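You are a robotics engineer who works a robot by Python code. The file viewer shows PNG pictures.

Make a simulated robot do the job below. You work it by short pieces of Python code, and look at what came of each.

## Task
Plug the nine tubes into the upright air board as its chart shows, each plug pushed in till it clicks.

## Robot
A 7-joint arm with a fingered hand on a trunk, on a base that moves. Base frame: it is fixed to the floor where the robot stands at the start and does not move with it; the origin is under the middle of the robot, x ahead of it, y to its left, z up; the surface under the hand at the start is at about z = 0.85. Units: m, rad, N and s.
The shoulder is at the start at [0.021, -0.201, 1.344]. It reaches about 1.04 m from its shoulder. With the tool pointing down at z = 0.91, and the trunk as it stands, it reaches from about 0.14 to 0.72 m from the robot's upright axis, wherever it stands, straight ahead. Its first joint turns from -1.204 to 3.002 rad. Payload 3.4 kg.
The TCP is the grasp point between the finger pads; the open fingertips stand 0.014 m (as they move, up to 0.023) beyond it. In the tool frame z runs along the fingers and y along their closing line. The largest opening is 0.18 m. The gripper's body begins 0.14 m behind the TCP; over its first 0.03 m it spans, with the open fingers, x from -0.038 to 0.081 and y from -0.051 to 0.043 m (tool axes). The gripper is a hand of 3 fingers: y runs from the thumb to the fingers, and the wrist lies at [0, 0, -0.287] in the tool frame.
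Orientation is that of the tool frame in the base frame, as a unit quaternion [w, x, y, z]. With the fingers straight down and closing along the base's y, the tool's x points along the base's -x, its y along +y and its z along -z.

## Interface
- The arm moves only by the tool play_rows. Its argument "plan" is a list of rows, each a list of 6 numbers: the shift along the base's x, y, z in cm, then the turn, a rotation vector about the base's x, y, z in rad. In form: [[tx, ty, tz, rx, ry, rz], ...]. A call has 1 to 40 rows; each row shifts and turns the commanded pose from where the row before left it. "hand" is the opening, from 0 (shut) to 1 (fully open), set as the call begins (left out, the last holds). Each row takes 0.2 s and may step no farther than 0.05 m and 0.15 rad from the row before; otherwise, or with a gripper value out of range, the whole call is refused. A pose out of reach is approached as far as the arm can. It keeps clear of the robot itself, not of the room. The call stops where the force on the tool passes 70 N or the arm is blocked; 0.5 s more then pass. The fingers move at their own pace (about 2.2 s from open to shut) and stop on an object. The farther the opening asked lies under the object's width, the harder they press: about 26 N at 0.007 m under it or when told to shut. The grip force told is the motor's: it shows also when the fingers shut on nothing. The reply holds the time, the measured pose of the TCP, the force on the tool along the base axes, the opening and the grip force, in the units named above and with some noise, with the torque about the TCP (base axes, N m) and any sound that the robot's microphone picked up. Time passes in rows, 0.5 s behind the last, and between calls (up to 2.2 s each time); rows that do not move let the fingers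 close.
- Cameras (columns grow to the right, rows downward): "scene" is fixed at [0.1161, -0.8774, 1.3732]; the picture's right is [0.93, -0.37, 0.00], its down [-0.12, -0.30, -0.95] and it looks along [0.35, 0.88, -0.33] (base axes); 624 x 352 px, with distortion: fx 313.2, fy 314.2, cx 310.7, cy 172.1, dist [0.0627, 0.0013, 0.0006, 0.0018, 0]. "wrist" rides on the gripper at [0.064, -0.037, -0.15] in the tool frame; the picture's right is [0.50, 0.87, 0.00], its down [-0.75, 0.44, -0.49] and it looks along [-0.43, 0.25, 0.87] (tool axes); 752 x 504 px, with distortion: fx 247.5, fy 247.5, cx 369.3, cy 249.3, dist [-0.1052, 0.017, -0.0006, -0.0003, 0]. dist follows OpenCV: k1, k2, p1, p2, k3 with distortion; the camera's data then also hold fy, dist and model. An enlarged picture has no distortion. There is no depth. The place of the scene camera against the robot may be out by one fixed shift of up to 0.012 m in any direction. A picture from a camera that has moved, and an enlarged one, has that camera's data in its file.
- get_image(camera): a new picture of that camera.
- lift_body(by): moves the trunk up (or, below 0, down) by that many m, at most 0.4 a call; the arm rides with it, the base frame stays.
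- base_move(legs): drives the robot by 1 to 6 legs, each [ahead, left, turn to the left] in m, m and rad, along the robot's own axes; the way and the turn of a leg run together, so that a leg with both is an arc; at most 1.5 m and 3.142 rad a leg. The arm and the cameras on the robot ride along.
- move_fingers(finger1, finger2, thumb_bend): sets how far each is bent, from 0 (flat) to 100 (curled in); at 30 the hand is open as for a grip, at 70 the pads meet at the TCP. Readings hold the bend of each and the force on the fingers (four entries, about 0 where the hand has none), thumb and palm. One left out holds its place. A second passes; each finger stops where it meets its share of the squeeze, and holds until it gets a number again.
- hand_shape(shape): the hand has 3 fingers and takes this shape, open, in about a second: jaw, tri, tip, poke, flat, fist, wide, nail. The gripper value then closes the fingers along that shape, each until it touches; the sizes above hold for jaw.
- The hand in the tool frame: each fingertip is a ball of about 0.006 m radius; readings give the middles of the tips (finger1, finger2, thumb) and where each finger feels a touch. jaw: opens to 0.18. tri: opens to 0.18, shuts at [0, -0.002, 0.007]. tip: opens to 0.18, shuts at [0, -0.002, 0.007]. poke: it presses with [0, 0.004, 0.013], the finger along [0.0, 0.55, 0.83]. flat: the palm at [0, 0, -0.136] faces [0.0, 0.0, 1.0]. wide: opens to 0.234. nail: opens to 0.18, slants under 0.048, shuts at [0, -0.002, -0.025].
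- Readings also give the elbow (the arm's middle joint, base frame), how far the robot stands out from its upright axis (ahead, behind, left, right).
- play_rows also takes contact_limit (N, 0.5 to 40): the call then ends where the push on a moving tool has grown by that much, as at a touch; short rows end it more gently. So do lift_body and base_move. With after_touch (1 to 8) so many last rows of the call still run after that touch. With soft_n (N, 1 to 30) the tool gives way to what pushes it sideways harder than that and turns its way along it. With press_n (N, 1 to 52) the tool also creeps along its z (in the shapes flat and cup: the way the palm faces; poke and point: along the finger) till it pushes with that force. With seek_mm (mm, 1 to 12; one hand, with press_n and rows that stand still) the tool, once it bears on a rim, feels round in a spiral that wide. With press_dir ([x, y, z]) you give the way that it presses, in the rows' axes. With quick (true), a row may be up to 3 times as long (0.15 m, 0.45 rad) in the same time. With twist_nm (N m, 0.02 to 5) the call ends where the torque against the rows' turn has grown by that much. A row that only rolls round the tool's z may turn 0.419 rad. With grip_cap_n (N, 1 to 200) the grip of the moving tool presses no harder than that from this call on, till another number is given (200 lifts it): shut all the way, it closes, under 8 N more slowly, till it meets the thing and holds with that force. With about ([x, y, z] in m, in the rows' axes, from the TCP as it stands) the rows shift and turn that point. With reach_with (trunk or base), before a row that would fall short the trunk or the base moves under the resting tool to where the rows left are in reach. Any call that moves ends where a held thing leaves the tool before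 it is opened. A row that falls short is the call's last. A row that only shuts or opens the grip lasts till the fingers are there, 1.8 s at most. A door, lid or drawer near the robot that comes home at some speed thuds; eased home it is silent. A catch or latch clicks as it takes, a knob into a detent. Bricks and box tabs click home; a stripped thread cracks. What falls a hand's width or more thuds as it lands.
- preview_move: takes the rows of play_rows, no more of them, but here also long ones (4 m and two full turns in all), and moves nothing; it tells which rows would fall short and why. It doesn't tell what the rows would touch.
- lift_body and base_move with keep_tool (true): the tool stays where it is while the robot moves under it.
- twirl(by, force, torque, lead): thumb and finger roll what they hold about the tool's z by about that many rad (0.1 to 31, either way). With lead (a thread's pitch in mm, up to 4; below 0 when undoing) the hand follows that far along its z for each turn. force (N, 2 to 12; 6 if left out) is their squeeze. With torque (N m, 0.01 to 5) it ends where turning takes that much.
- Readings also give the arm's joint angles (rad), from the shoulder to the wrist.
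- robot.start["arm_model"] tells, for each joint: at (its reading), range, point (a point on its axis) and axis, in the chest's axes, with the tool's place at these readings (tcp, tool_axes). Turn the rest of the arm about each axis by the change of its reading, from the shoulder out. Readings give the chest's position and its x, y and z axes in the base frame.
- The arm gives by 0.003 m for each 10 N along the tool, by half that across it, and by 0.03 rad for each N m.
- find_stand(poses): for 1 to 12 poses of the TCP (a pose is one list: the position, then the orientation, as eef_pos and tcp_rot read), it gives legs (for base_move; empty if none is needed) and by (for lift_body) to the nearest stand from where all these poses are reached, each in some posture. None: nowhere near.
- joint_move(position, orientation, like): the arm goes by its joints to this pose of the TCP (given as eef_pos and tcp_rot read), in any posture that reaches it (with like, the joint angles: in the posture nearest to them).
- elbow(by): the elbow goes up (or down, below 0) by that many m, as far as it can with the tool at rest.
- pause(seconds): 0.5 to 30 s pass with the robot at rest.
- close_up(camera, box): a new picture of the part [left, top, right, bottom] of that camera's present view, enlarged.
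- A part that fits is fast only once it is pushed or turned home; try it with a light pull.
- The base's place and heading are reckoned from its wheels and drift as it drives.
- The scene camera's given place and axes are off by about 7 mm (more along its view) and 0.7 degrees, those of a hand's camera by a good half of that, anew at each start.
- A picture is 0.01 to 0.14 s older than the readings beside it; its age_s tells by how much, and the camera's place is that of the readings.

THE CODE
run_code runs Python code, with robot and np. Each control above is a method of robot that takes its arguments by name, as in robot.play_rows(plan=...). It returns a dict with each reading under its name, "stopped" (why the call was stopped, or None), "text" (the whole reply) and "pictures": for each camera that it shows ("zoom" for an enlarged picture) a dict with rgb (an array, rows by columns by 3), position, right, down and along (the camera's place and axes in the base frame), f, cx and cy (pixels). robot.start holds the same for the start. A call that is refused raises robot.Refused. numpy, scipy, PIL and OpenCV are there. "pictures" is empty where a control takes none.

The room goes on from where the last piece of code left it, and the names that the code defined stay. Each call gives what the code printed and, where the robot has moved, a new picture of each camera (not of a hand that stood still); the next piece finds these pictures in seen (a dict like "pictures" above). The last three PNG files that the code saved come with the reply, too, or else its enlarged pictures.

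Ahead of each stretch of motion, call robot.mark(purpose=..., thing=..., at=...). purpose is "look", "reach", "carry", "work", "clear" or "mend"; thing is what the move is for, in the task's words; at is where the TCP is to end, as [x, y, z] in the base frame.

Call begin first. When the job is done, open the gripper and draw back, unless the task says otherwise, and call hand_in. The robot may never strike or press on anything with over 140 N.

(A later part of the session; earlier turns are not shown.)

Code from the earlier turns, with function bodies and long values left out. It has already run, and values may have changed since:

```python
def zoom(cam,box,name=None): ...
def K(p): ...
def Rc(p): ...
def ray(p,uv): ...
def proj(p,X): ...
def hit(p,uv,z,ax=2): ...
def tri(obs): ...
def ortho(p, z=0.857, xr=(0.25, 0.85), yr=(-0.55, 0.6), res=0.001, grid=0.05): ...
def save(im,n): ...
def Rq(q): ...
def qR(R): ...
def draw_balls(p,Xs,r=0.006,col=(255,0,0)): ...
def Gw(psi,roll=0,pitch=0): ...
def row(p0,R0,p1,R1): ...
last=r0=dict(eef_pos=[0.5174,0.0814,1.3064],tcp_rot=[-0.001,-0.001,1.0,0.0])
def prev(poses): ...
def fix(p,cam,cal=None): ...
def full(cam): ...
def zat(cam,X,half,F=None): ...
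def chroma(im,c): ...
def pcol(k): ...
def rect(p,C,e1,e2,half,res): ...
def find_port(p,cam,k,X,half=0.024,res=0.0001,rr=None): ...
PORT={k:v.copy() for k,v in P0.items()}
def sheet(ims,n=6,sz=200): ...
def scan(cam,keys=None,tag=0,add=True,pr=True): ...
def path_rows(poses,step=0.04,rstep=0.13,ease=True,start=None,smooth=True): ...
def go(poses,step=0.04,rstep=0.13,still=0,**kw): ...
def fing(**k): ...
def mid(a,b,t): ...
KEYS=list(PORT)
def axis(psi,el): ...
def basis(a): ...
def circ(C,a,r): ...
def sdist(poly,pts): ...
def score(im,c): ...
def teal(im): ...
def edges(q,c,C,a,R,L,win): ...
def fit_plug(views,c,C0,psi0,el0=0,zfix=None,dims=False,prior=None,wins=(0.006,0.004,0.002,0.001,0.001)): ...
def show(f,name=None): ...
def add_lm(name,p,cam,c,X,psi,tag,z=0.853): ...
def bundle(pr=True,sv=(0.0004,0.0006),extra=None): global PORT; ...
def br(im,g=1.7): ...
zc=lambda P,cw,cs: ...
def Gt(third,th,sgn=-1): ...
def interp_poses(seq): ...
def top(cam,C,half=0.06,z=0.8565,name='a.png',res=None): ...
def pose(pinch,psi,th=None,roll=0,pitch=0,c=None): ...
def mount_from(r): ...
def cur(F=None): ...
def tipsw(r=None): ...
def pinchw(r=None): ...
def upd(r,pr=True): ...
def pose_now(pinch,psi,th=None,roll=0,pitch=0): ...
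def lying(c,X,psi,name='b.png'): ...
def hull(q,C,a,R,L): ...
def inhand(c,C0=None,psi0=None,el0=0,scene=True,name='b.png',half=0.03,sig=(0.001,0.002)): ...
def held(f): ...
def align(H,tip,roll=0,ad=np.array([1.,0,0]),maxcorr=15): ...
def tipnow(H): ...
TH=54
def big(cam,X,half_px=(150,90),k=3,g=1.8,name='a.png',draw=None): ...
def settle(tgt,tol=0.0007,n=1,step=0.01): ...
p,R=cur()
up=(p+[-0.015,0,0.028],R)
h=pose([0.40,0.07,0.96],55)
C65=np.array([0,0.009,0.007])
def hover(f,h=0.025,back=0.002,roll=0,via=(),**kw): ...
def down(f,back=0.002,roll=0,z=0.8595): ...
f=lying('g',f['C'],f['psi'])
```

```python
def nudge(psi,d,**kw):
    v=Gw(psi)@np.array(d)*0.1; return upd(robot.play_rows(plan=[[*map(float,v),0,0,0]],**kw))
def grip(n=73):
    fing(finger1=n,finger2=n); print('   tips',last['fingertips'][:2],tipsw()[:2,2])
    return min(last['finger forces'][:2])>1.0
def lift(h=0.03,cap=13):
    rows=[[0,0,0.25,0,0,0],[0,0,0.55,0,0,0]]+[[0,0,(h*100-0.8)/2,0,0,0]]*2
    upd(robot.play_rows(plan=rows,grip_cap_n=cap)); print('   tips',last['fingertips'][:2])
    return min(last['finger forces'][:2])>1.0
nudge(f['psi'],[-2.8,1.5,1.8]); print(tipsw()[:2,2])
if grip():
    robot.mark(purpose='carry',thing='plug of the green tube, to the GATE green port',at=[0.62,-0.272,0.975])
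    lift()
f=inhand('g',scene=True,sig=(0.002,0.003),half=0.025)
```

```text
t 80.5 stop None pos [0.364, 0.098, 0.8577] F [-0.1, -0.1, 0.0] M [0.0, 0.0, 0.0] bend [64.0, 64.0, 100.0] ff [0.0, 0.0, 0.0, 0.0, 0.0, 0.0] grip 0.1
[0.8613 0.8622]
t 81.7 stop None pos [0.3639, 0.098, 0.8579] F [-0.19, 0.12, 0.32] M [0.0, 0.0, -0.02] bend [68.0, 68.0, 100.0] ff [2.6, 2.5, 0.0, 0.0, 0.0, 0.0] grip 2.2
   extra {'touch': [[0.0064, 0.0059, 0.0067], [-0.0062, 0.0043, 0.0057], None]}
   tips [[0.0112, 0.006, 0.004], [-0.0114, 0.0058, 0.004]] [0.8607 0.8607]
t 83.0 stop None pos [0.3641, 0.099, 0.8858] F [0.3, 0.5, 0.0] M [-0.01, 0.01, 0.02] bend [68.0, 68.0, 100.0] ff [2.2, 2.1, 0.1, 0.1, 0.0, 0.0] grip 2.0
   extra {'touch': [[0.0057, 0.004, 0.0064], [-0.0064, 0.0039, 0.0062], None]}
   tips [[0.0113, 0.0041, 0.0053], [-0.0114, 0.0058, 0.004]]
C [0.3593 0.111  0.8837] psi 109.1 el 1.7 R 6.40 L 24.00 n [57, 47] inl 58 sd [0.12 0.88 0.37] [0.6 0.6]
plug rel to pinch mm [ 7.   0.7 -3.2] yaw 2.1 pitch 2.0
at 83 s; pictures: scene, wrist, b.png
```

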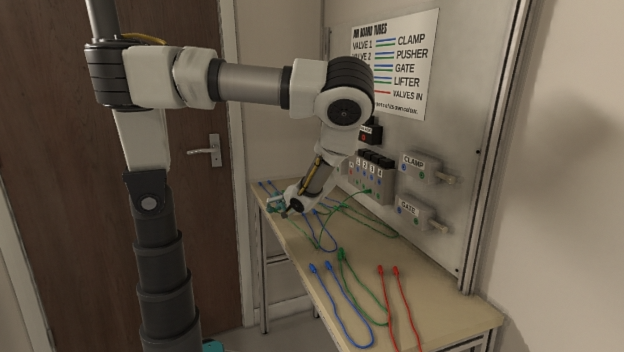

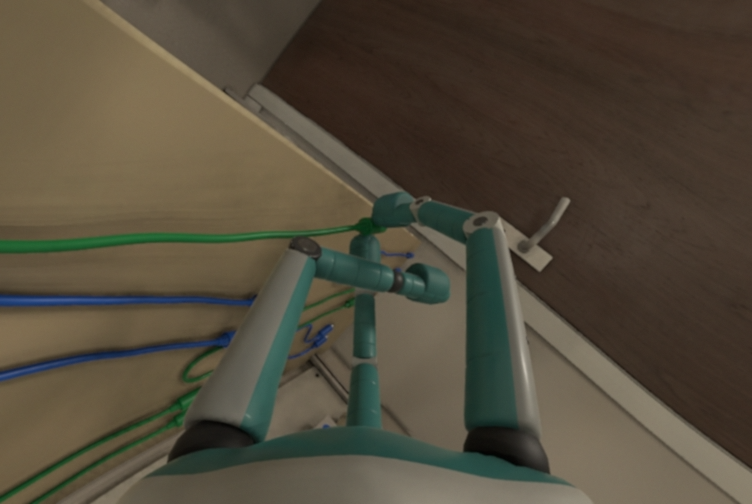

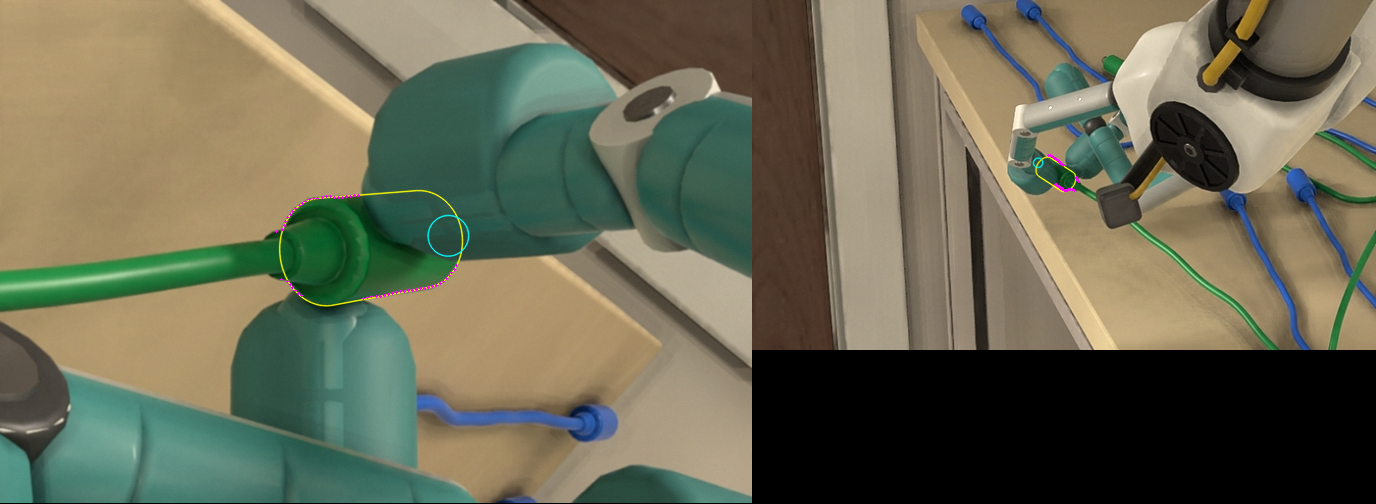

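```python
def carry(k,H,via,roll=0,gap=0.014,**kw):
    st=align(H,PORT[k]-[gap,0,0],roll,maxcorr=6); pre=align(H,PORT[k]-[0.05,0,-0.008],roll,maxcorr=6)
    poses=[pose(v[:3],v[3],roll=v[4] if len(v)>4 else 0) for v in via]+[pre,st]
    t=prev(poses)['text']
    if 'every row' not in t: print(t); return False
    go(poses,step=0.035,still=1,**kw); print('   tips',last['fingertips'][:2],'elbow',last['elbow']); return True
def at_port(c,k,H,scene=True):
    p,R=cur(); a=R@H['a']
    f=inhand(c,C0=p+R@H['C'],psi0=np.degrees(np.arctan2(a[1],a[0])),el0=np.degrees(np.arcsin(a[2])),scene=scene,sig=(0.002,0.003),half=0.025)
    o,im=scan('wrist',keys=sorted(KEYS,key=lambda j:np.linalg.norm(PORT[j]-PORT[k]))[:6],add=False)
    print('tip - port mm',((f['tip']-PORT[k])*1000).round(1)); return f
H=held(f); k='Gg'
if carry(k,H,[(0.375,0.09,0.95,98),(0.43,0.01,1.03,65),(0.50,-0.17,1.04,20)]):
    f=at_port('g',k,H)
    big('scene',PORT[k]-[0.025,0,0],(100,70),4,draw=[PORT[k],f['tip']]);
```

```text
t 87.4 stop None pos [0.6021, -0.2726, 0.9773] F [0.0, 0.4, 0.3] M [-0.01, -0.03, 0.0] bend [68.0, 68.0, 100.0] ff [2.1, 2.0, 0.1, 0.0, 0.0, 0.0] grip 2.3
   extra {'touch': [[0.0055, 0.0046, 0.0069], [-0.0065, 0.0034, 0.0074], None]}
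   err mm [ 0.4 -0.2  0.4] deg [0.13 0.13 0.07] q [1.326, 1.166, -2.042, 2.182, -0.017, -1.009, 1.778]
   tips [[0.0113, 0.0041, 0.0053], [-0.0102, 0.0057, 0.0053]] elbow [0.1916, -0.5427, 1.285]
C [ 0.6137 -0.2714  0.9746] psi -1.9 el 7.3 R 6.40 L 24.00 n [58, 22] inl 43 sd [0.11 0.07 0.06] [0.5 0.4]
plug rel to pinch mm [ 4.6  0.6 -2.6] yaw 0.2 pitch 9.4
Gb [ 0.  -0.4  1. ] 9.29 1.0
Cb [ 0.  -0.4  0.1] 9.31 1.0
4b [ 0.  -1.3  0.7] 9.32 1.0
tip - port mm [-15.6  -0.4   3.4]
at 87 s; pictures: scene, wrist, b.png, a.png
```

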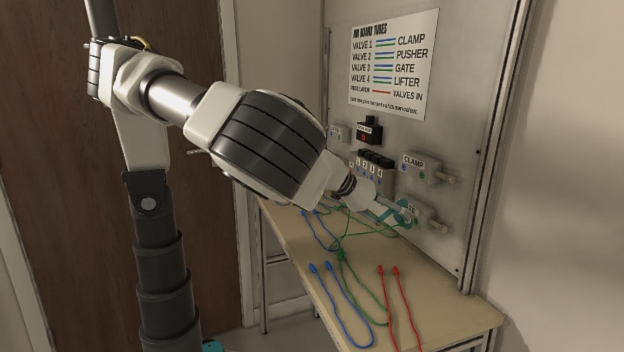

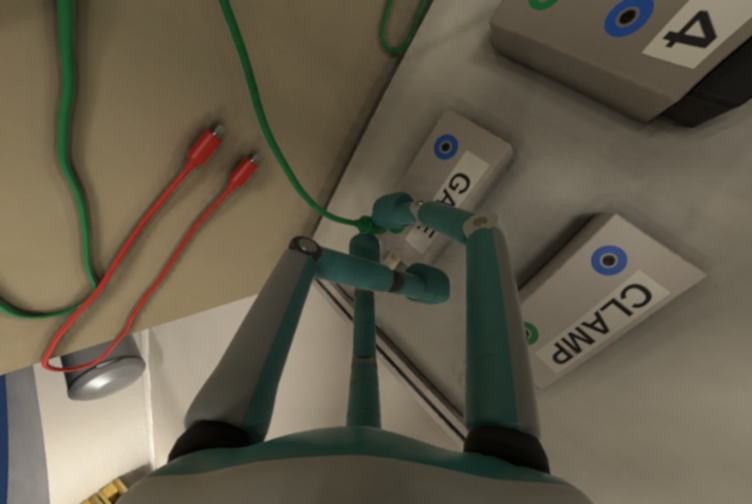

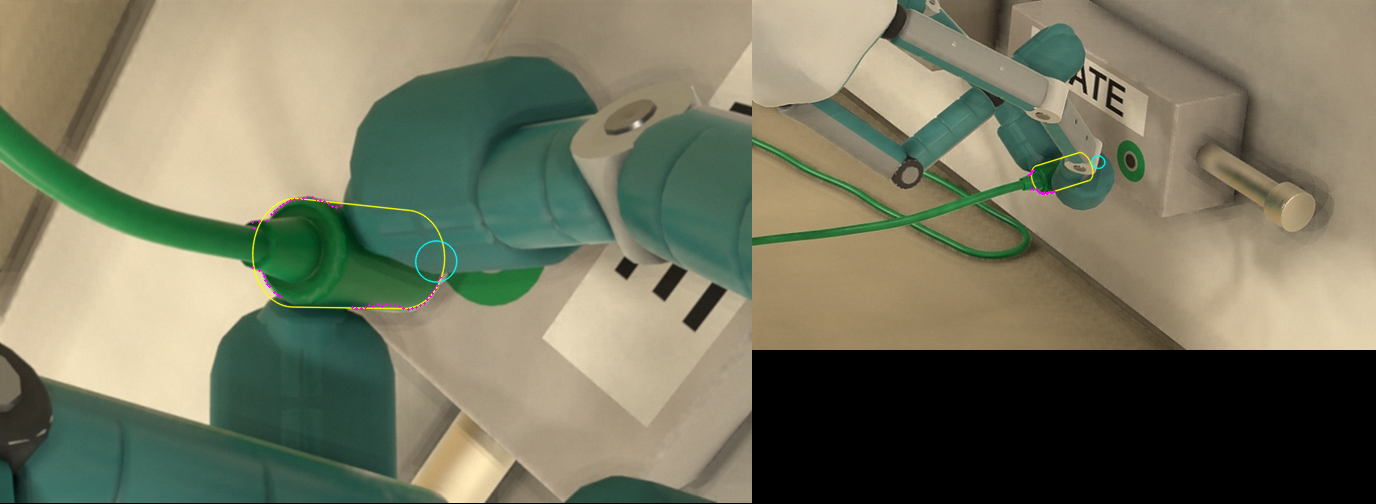

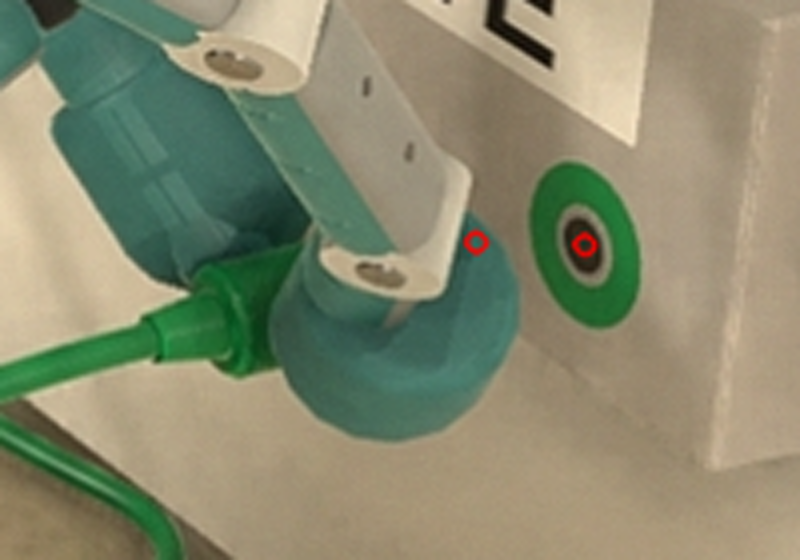

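```python
def port_off(k):
    o,im=scan('wrist',keys=sorted(KEYS,key=lambda j:np.linalg.norm(PORT[j]-PORT[k]))[:7],add=False,pr=False)
    if not o: return np.zeros(3)
    w=np.array([1/(0.04+np.linalg.norm(PORT[j]-PORT[k]))**2 for j in o]); d=np.array([o[j]['C']-PORT[j] for j in o])
    d=(w[:,None]*d).sum(0)/w.sum(); print('   view offset mm',(d*1000).round(1),list(o)); return d
def at_port(c,k,H=None,scene=True,C0=None,psi0=0,el0=5,sig=(0.002,0.003),name='b.png'):
    d=port_off(k); p,R=cur(); p=p-d; Gm=R@Gt('th',TH); pw=pinchw()-d
    if H is not None:
        a=R@H['a']; C0=p+R@H['C']; psi0=np.degrees(np.arctan2(a[1],a[0])); el0=np.degrees(np.arcsin(a[2]))
    pz=zat('wrist',C0+[0.005,0,0],0.025); pz['position']=pz['position']-d
    views=[(pz,'wrist')]+([(zat('scene',C0,0.025),'scene')] if scene else [])
    pri=(lambda z:[(Gm[:,1]@(z[:3]-pw))/sig[0],(Gm[:,2]@(z[:3]-pw)+0.0025)/sig[1]]) if H is not None else (lambda z:list((z[:3]+axis(z[3],z[4])*0.018-PORT[k])[1:]/0.0007))
    f=fit_plug(views,c,C0,psi0,el0,prior=pri); show(f,name)
    f['d']=d; f['H']=dict(tip=R.T@(f['tip']-p),a=R.T@f['a'],C=R.T@(f['C']-p))
    print('   rel to pinch',(Gm.T@(f['C']-pw)*1000).round(1),'tip - port mm',((f['tip']-PORT[k])*1000).round(1)); return f
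def insert1(k,f,roll=0,lim=2.5,maxcorr=4):
    H=f['H']; T=PORT[k]+f['d']
    robot.mark(purpose='work',thing='plug into port '+NAME[k],at=[float(x) for x in PORT[k]-[0.025,0,0]])
    go([align(H,T-[0.005,0,0],roll,maxcorr=maxcorr)],step=0.008,still=1)
    e=(T-tipnow(H))*100; print('   to go mm',(e*10).round(1))
    n=int(np.ceil((e[0]+0.85)/0.2))
    upd(robot.play_rows(plan=[[0.1,float(e[1]),float(e[2]),0,0,0]]+[[0.2,0,0,0,0,0]]*n,contact_limit=lim))
    print('   tip-port by pose',((tipnow(H)-T)*1000).round(1),last['fingertips'][:2])
NAME={'REG':'REGULATOR','IN':'VALVES IN'}
for k_ in KEYS[2:]: NAME[k_]={'C':'CLAMP','P':'PUSHER','G':'GATE','L':'LIFTER'}.get(k_[0],'VALVE '+k_[0])+(' blue' if k_[1]=='b' else ' green')
f=at_port('g',k,held(f))
insert1(k,f)
f=at_port('g',k,f['H'])
big('scene',PORT[k]-[0.02,0,0],(100,70),4,draw=[PORT[k],f['tip']]);
```

```text
view offset mm [ 0.  -0.5  0.8] ['Gb', 'Cb', '4b']
C [ 0.6145 -0.271   0.9738] psi -4.1 el 5.0 R 6.40 L 24.00 n [58, 20] inl 60 sd [0.09 0.07 0.05] [0.4 0.3]
   rel to pinch [ 5.4  0.6 -2.6] tip - port mm [-14.7  -0.8   1.8]
t 88.5 stop None pos [0.6113, -0.2731, 0.9762] F [0.0, 0.2, -0.5] M [0.01, 0.01, -0.01] bend [68.0, 68.0, 100.0] ff [2.0, 1.8, 0.1, 0.1, 0.1, 0.0] grip 2.2
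   extra {'touch': [[0.0059, 0.0044, 0.007], [-0.0051, 0.0037, 0.0064], None]}
   err mm [-1.   0.8 -0.1] deg [0.14 0.05 0.06] q [1.356, 1.18, -2.039, 2.155, 0.045, -0.918, 1.702]
   to go mm [ 6.  -0.8  0.1]
t 90.4 stop stopped in row 8: the held thing left the tool; the commanded pose is now the measured one pos [0.6214, -0.2739, 0.9757] F [1.0, 0.5, 0.0] M [0.0, -0.01, 0.01] bend [70.0, 70.0, 100.0] ff [0.0, 0.0, 0.1, 0.0, 0.0, 0.1] grip 0.0
   extra {'heard': 'thud', 'stopped in row 8': 'the held thing left the tool; the commanded pose is now the measured one'}
   tip-port by pose [ 2.9 -0.7 -0.3] [[0.0063, 0.0041, 0.0035], [-0.0054, 0.004, 0.0041]]
   view offset mm [ 0.  -0.6 -0.7] ['Gb', 'Cb']
C [ 0.641  -0.2718  0.9766] psi -11.9 el -3.3 R 6.40 L 24.00 n [23, 0] inl 22 sd [5.05 1.48 1.67] [ 5.9 10.7]
   rel to pinch [15.8  0.8  0.6] tip - port mm [11.3 -4.6  1.4]
at 90 s; pictures: scene, wrist, b.png, a.png
```

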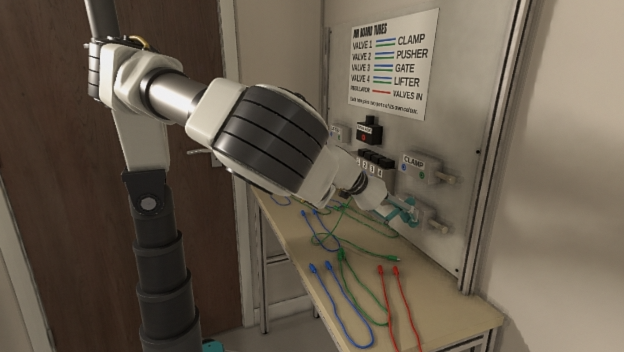

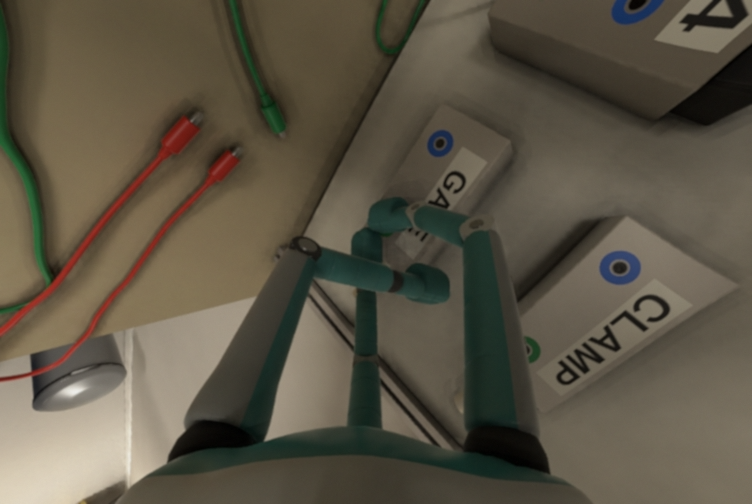

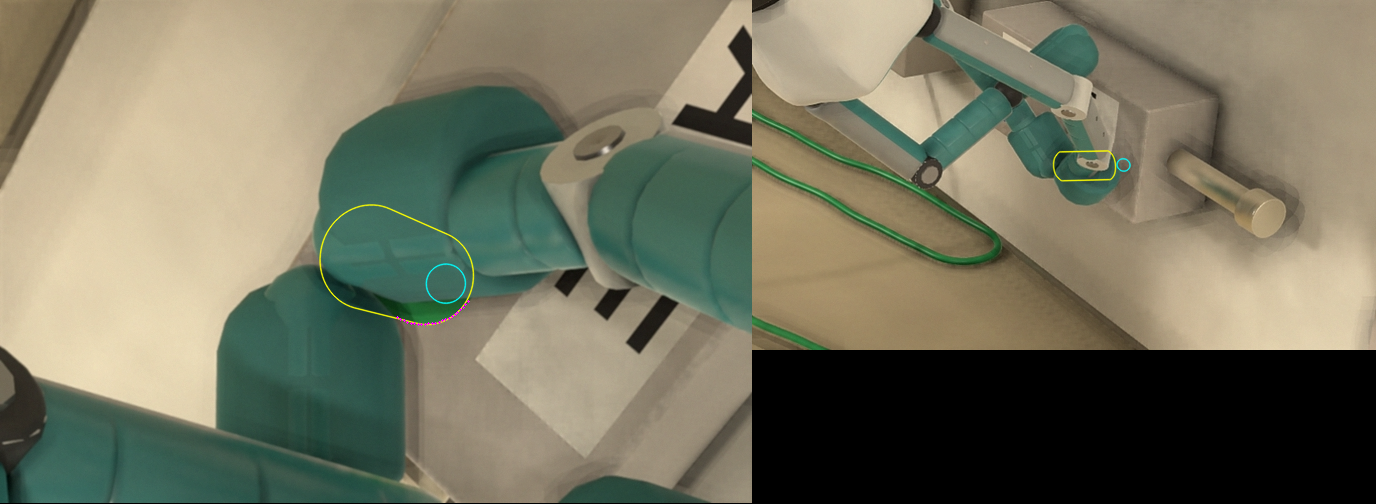

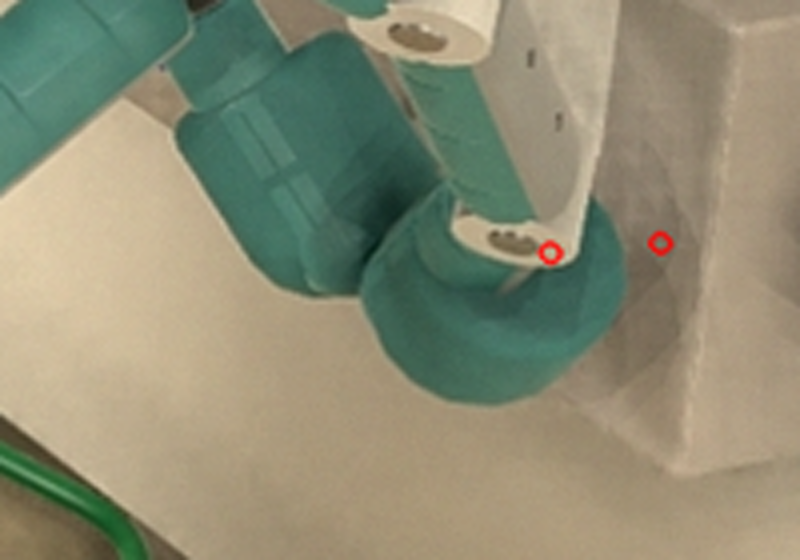

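```python
top('wrist',[0.60,-0.24],0.07,name='a.png')
p=zoom('scene',[290,190,440,290]); save(br(p['rgb'],1.4),'b.png')
save(ortho(fix(full('scene'),'scene'),z=0.8565),'c.png')
```

```text
at 90 s; pictures: a.png, b.png, c.png
```

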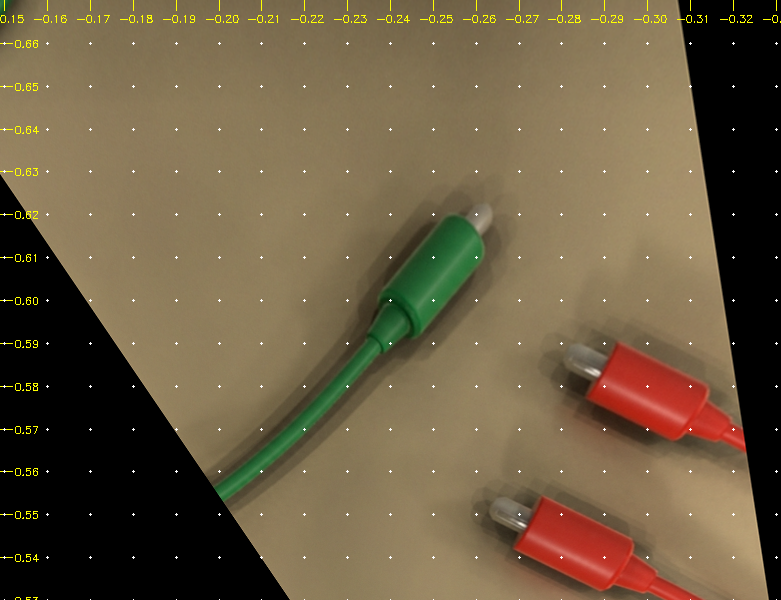

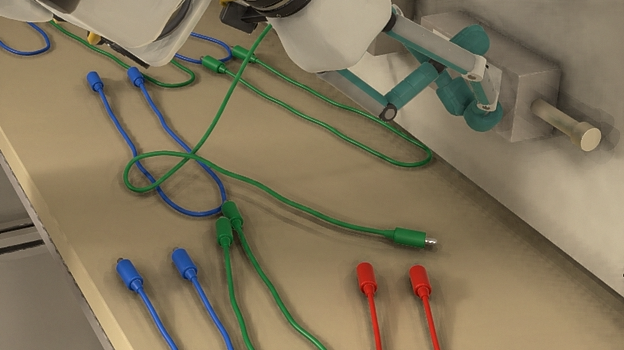

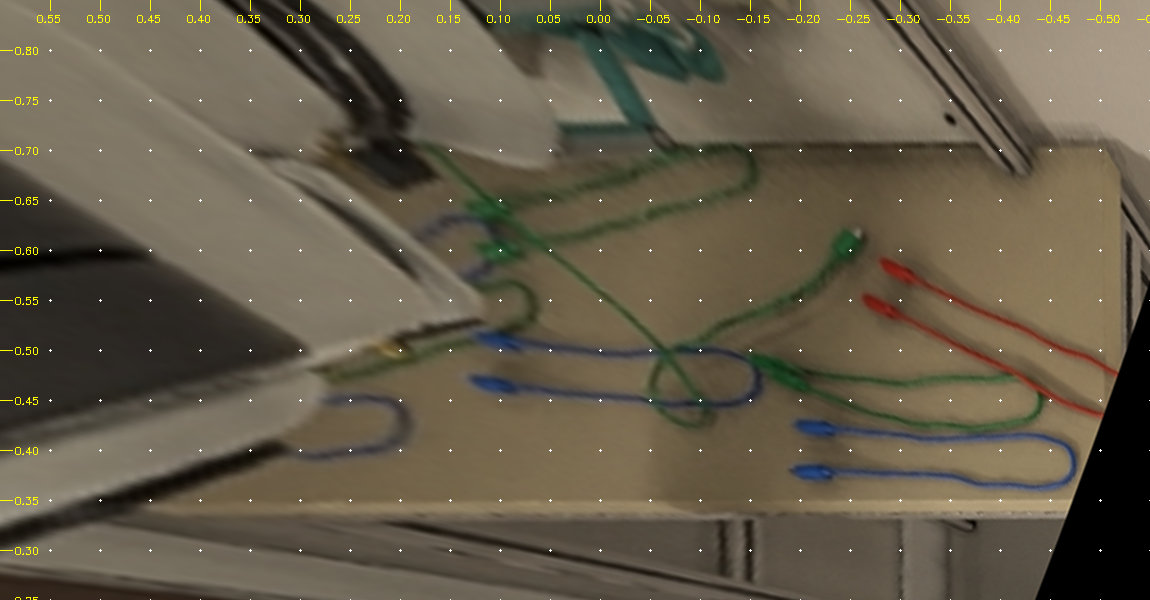

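```python
TH=50
def lying(c,X,psi,name='b.png',scene=False):
    X=np.array([X[0],X[1],0.8565]); v=[(zat('wrist',X,0.03),'wrist')]+([(zat('scene',X,0.03),'scene')] if scene else [])
    f=fit_plug(v,c,X,psi,zfix=0.8565); show(f,name)
    print('pinch rel to plug',(Gw(f['psi']).T@(pinchw()-f['C'])*1000).round(1)); return f
f=lying('g',[0.606,-0.249],-40,scene=True)
robot.mark(purpose='mend',thing='dropped plug of the green tube',at=[0.59,-0.235,0.86])
CN=np.array([0,0.0073,0.007])
def npose(f,z,back=0.016,roll=0):
    a=axis(np.radians(f['psi']),0); G=f['C']-a*back; G[2]=z; return pose(G,f['psi'],roll=roll,c=CN)
fing(finger1=66.5,finger2=66.5); print(last['fingertips'])
h=npose(f,0.880); m=mid(cur(),h,0.25); m[0][0]=0.592
print(prev([m,h,npose(f,0.858)])['text'])
go([m,h],still=1,grip_cap_n=12)
f=lying('g',f['C'],f['psi'],scene=True)
```

```text
C [ 0.6051 -0.2491  0.8565] psi -40.0 el 0.0 R 6.39 L 24.00 n [110, 109] inl 126 sd [0.03 0.03 0.02] [0.2 0.1]
pinch rel to plug [ 31.   -5.8 119.9]
t 91.3 stop None pos [0.6201, -0.2747, 0.9752] F [0.1, -0.11, 0.38] M [0.02, 0.0, 0.0] bend [66.0, 66.0, 100.0] ff [0.0, 0.0, 0.0, 0.0, 0.1, 0.0] grip 0.0
[[0.0133, 0.0077, 0.0081], [-0.0139, 0.0073, 0.0061], [0.0002, 0.054, -0.0384]]
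every row is in reach
fingertips at the last pose, as now bent (base frame): [[0.602, -0.23, 0.859], [0.585, -0.249, 0.859], [0.59, -0.237, 0.924]]
t 93.4 stop None pos [0.5852, -0.2326, 0.8798] F [0.3, 0.3, -0.3] M [-0.01, -0.03, 0.02] bend [66.0, 66.0, 100.0] ff [0.0, 0.0, 0.1, 0.0, 0.1, 0.0] grip 0.1
   err mm [0.6 0.9 1.9] deg [0.04 0.09 0.01] q [1.105, 0.66, -1.915, 1.927, 0.255, -1.709, 2.269]
C [ 0.6056 -0.2487  0.8565] psi -40.2 el 0.0 R 6.38 L 24.00 n [90, 95] inl 85 sd [0.04 0.04 0.02] [0.3 0.1]
pinch rel to plug [-16.    0.1  25.5]
at 93 s; pictures: scene, wrist, b.png
```

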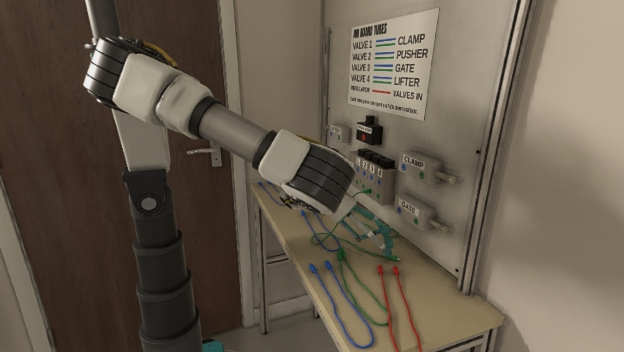

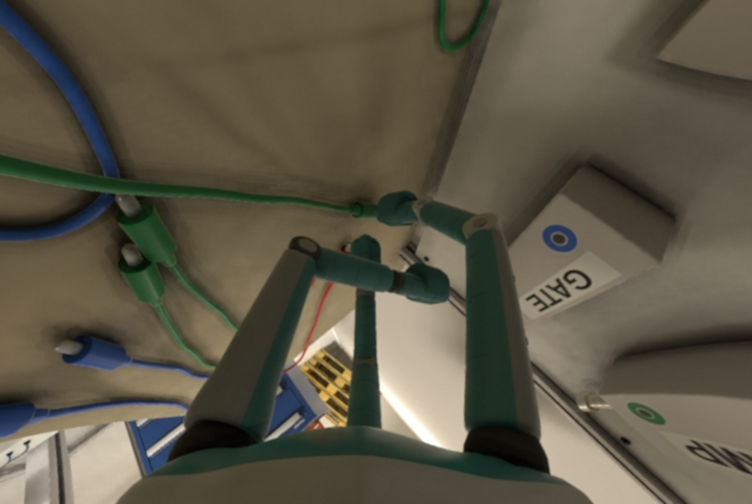

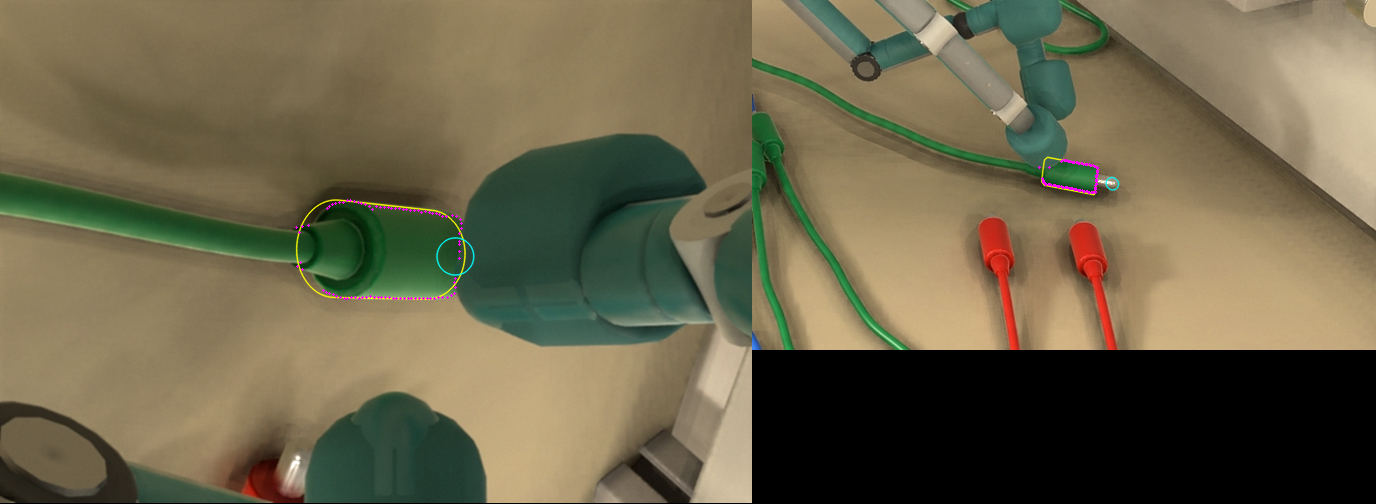

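```python
def feel(h,lat=(0,0),up=1.8):
    # h: mm to the expected touch
    fast=max(0,h-4); n=int(np.ceil(fast/5)); rows=[[lat[0]/10/n,lat[1]/10/n,-fast/n/10,0,0,0]]*n if n else []
    rows+=[[0,0,-0.15,0,0,0]]+[[0,0,-0.08,0,0,0]]*9+[[0,0,up/10,0,0,0]]
    r=upd(robot.play_rows(plan=[[float(x) for x in r_] for r_ in rows],contact_limit=1.5,after_touch=1)); print('   tips',last['fingertips'][:2],tipsw()[:2,2]); return r
def rel_lying(c,f,hz=0.8593,name='b.png'):
    # plug against the tips, taking the tips to stand at height hz
    pw=pinchw(); X=f['C'].copy(); z=0.8565+(pw[2]-hz); X[2]=z
    g=fit_plug([(zat('wrist',X,0.025),'wrist')],c,X,f['psi'],zfix=z); show(g,name)
    p,R=cur(); a=R@Gt('th',TH)[:,0]
    e=Gw(g['psi']).T@(pw-g['C'])*1000; print('   pinch rel to plug',e.round(1),'yaw diff %.1f'%(np.degrees(np.arctan2(a[1],a[0]))-g['psi'])); return e
feel(22.2)
e=rel_lying('g',f)
big('scene',f['C'],(90,60),5,draw=list(tipsw()[:2]));
```

```text
t 98.0 stop stopped in row 15: the held thing left the tool; the commanded pose is now the measured one pos [0.5856, -0.2339, 0.8575] F [-0.3, -1.2, -0.6] M [-0.03, 0.02, 0.01] bend [66.0, 66.0, 100.0] ff [0.0, 0.0, 0.1, 0.0, 0.0, 0.1] grip 0.0
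   extra {'a touch in row 14; it went on from row 15': '', 'stopped in row 15': 'the held thing left the tool; the commanded pose is now the measured one'}
   tips [[0.0138, 0.0084, 0.0079], [-0.0137, 0.0073, 0.0074]] [0.8589 0.8584]
C [ 0.6081 -0.2491  0.8559] psi -38.3 el -0.0 R 6.39 L 24.00 n [72] inl 58 sd [0.08 0.09 0.02] [0.3 0.1]
   pinch rel to plug [-16.9   0.2   2.8] yaw diff -1.6
at 98 s; pictures: scene, wrist, b.png, a.png
```

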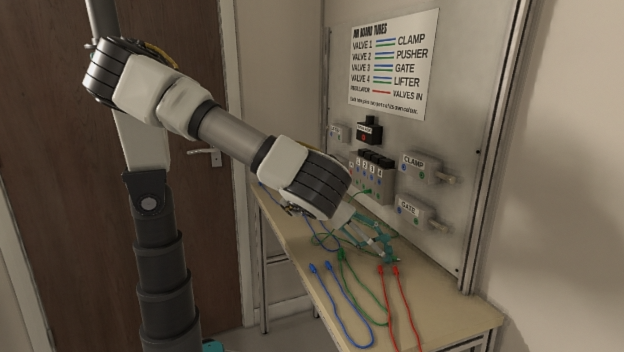

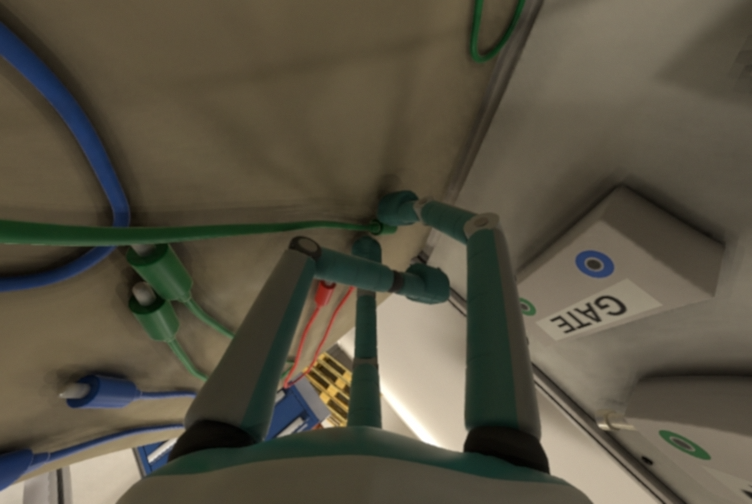

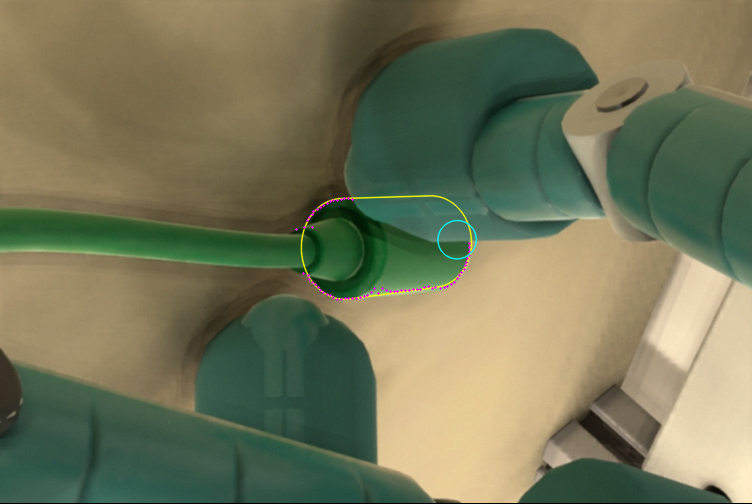

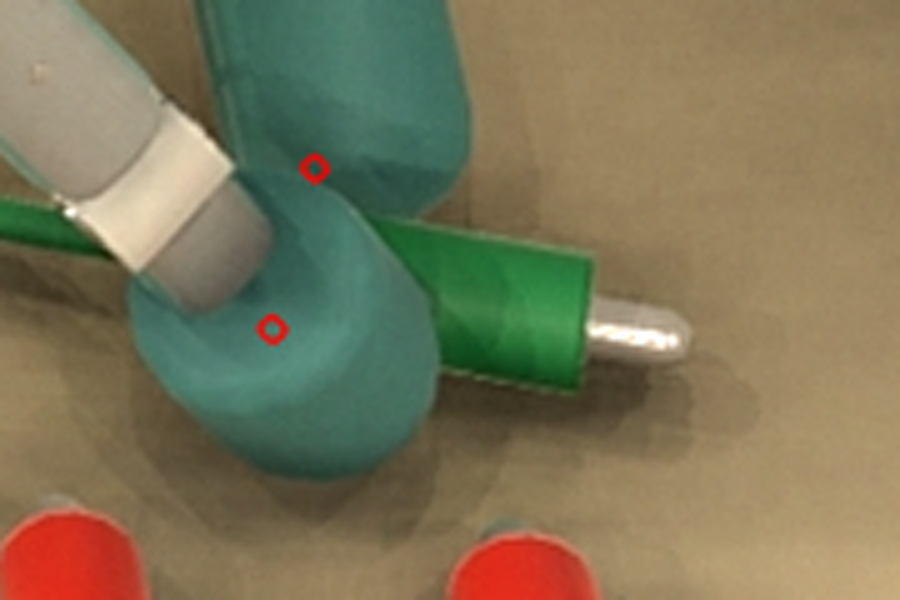

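```python
ok=grip(73)
save(br(zat('wrist',pinchw(),0.025)['rgb']),'c.png')
if ok:
    robot.mark(purpose='carry',thing='plug of the green tube, to the GATE green port',at=[0.60,-0.272,0.975])
    lift(0.025,cap=12)
def inhand(c,scene=True,name='b.png',ahead=0.017,sig=(0.001,0.0015,0.0015)):
    p,R=cur(); Gm=R@Gt('th',TH); a=Gm[:,0]; pw=pinchw(); C0=pw+a*ahead-Gm[:,2]*0.001
    views=[(zat('wrist',C0,0.025),'wrist')]+([(zat('scene',C0,0.025),'scene')] if scene else [])
    def pri(z):
        N=z[:3]-axis(z[3],z[4])*ahead-pw; return [(Gm[:,1]@N)/sig[0],(Gm[:,2]@N+0.001)/sig[1],(Gm[:,0]@N)/sig[2]]
    f=fit_plug(views,c,C0,np.degrees(np.arctan2(a[1],a[0])),np.degrees(np.arcsin(a[2])),prior=pri)
    show(f,name); ar=Gm.T@f['a']
    print('   neck rel to pinch mm',(Gm.T@(f['C']-f['a']*ahead-pw)*1000).round(1),'yaw %.1f pitch %.1f'%(np.degrees(np.arctan2(ar[1],ar[0])),np.degrees(np.arcsin(ar[2]))))
    f['H']=dict(tip=R.T@(f['tip']-p),a=R.T@f['a'],C=R.T@(f['C']-p)); return f
f=inhand('g')
big('scene',f['C'],(90,60),5,draw=list(tipsw()[:2])+[f['tip']]);
```

```text
t 98.8 stop None pos [0.5866, -0.2327, 0.86] F [0.33, -0.49, 1.27] M [-0.07, -0.02, -0.03] bend [69.0, 69.0, 100.0] ff [5.8, 5.8, 0.0, 0.0, 0.1, 0.0] grip 5.4
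   extra {'touch': [[0.0065, 0.0041, 0.0129], [-0.0061, 0.004, 0.0122], None]}
   tips [[0.0092, 0.0025, 0.0053], [-0.009, 0.0037, 0.0059]] [0.8568 0.8573]
t 100.3 stop None pos [0.5858, -0.2337, 0.8811] F [0.4, -0.9, 0.1] M [-0.02, -0.02, 0.03] bend [69.0, 69.0, 100.0] ff [4.5, 4.4, 0.0, 0.0, 0.0, 0.1] grip 4.0
   extra {'touch': [[0.0063, 0.004, 0.0117], [-0.0053, 0.0039, 0.0128], None]}
   tips [[0.0088, 0.0011, 0.0058], [-0.008, 0.0013, 0.0063]]
C [ 0.6048 -0.2454  0.8782] psi -40.0 el -0.3 R 6.39 L 24.00 n [33, 71] inl 59 sd [0.05 0.17 0.08] [0.9 0.6]
   neck rel to pinch mm [ 0.3  1.4 -0.6] yaw -0.1 pitch -0.2
at 100 s; pictures: scene, wrist, c.png, b.png, a.png
```

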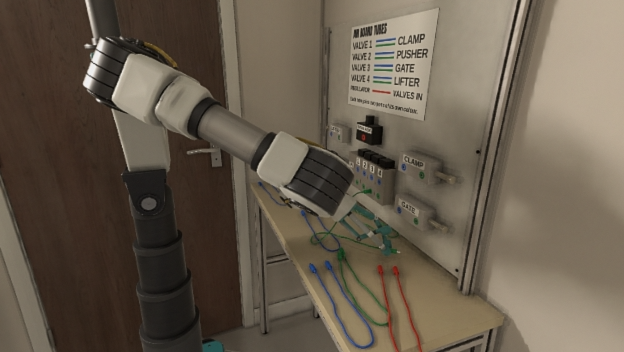

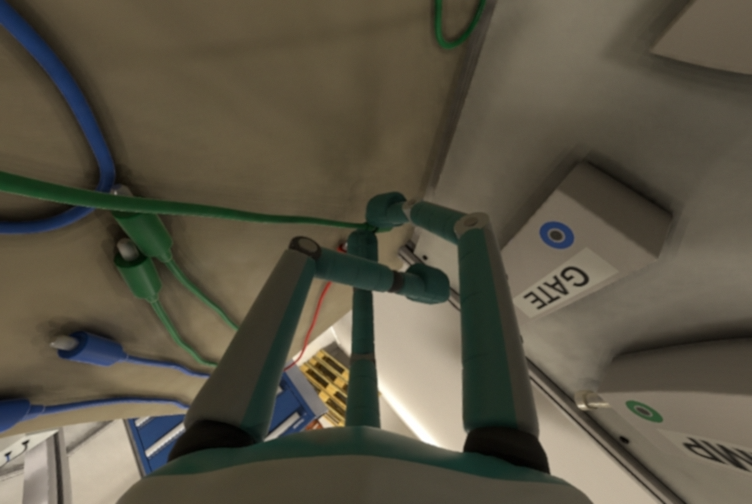

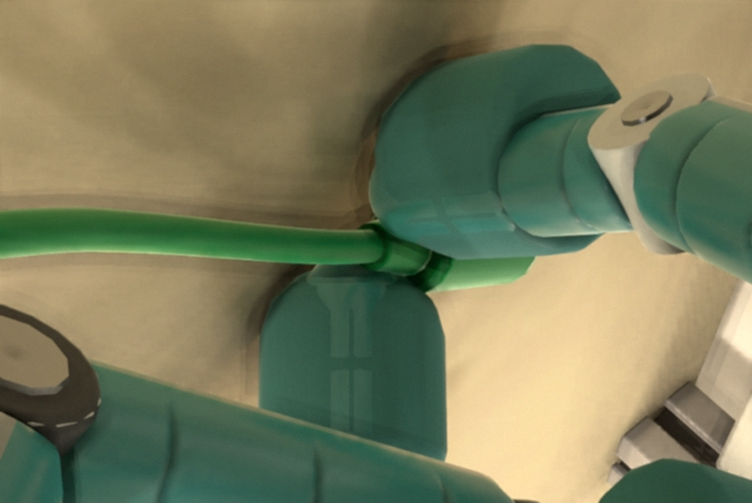

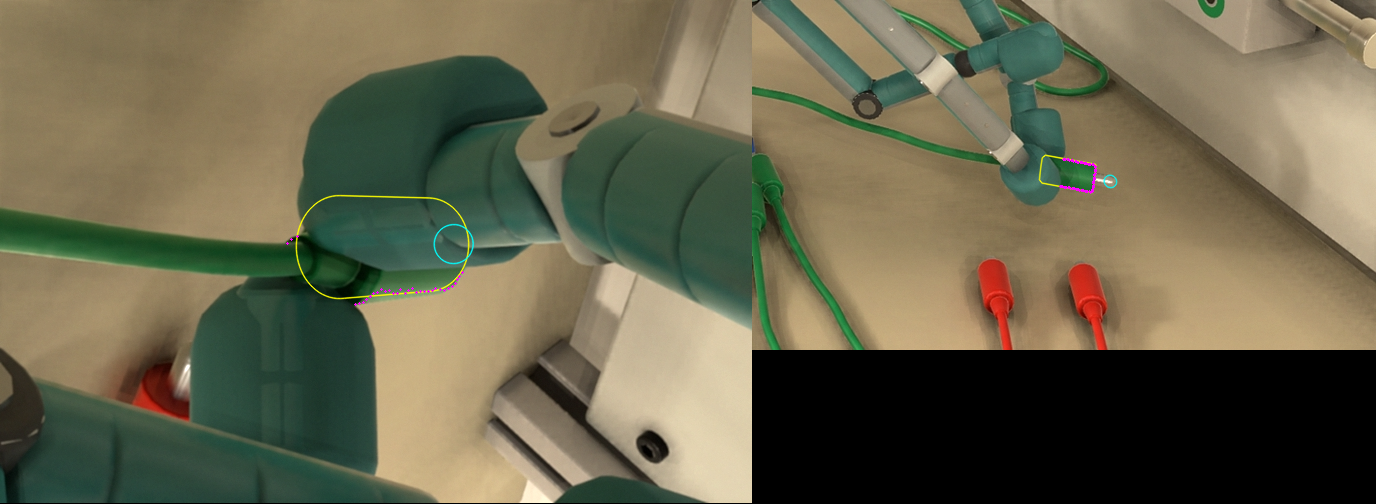

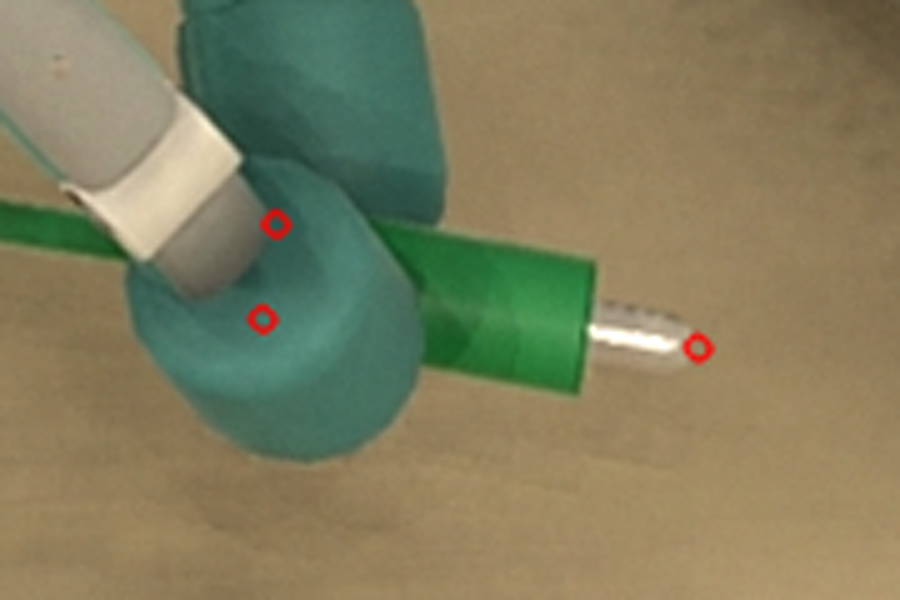

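```python
def carry(k,H,via,roll=0,gap=0.008,pre=0.035,maxcorr=6,**kw):
    st=align(H,PORT[k]-[gap,0,0],roll,maxcorr=maxcorr); pr=align(H,PORT[k]-[pre,0,0],roll,maxcorr=maxcorr)
    poses=[pose(v[:3],v[3],roll=v[4] if len(v)>4 else 0) for v in via]+[pr,st]
    t=prev(poses)['text']
    if 'every row' not in t: print(t); return False
    go(poses,step=0.035,still=1,**kw); print('   tips',last['fingertips'][:2],'elbow',last['elbow']); return True
def at_port(c,k,H=None,scene=True,name='b.png',ahead=0.017,sig=(0.0015,0.002,0.0015),C0=None,psi0=0,el0=0):
    d=port_off(k); p,R=cur(); p=p-d; Gm=R@Gt('th',TH); pw=pinchw()-d
    if H is not None:
        a=R@H['a']; C0=p+R@H['C']; psi0=np.degrees(np.arctan2(a[1],a[0])); el0=np.degrees(np.arcsin(a[2]))
    pz=zat('wrist',C0+[0.005,0,0],0.025); pz['position']=pz['position']-d
    views=[(pz,'wrist')]+([(zat('scene',C0,0.025),'scene')] if scene else [])
    def pri(z):
        N=z[:3]-axis(z[3],z[4])*ahead-pw; return [(Gm[:,1]@N)/sig[0],(Gm[:,2]@N)/sig[1],(Gm[:,0]@N)/sig[2]]
    f=fit_plug(views,c,C0,psi0,el0,prior=pri if H is not None else None); show(f,name)
    f['d']=d; f['H']=dict(tip=R.T@(f['tip']-p),a=R.T@f['a'],C=R.T@(f['C']-p)); f['views']=views
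    print('   neck rel to pinch',(Gm.T@(f['C']-f['a']*ahead-pw)*1000).round(1),'tip - port mm',((f['tip']-PORT[k])*1000).round(1)); return f
if carry(k,f['H'],[(0.575,-0.245,0.93,-22)]):
    f=at_port('g',k,f['H'])
    big('scene',PORT[k]-[0.02,0,0],(100,70),4,draw=[PORT[k],f['tip']]);
```

```text
t 102.7 stop None pos [0.5978, -0.2743, 0.9794] F [-0.2, 0.9, -0.3] M [0.0, 0.0, -0.05] bend [70.0, 70.0, 100.0] ff [3.8, 3.8, 0.0, 0.0, 0.0, 0.0] grip 4.1
   extra {'touch': [[0.0035, 0.002, 0.0062], [-0.0031, 0.0024, 0.0072], None]}
   err mm [-0.2  0.6  1.1] deg [ 0.12 -0.17  0.05] q [1.314, 1.201, -2.002, 2.196, 0.03, -0.962, 1.703]
   tips [[0.0079, 0.0005, 0.0068], [-0.0072, 0.0014, 0.0064]] elbow [0.1793, -0.5536, 1.2893]
   view offset mm [0.  0.9 0.4] ['Gb', 'Cb', '4b']
C [ 0.6212 -0.2726  0.9784] psi 0.6 el 12.1 R 6.40 L 24.00 n [39, 26] inl 64 sd [0.06 0.1  0.15] [0.8 1. ]
   neck rel to pinch [0.7 0.8 0.1] tip - port mm [-8.4 -0.6  9.1]
at 103 s; pictures: scene, wrist, b.png, a.png
```

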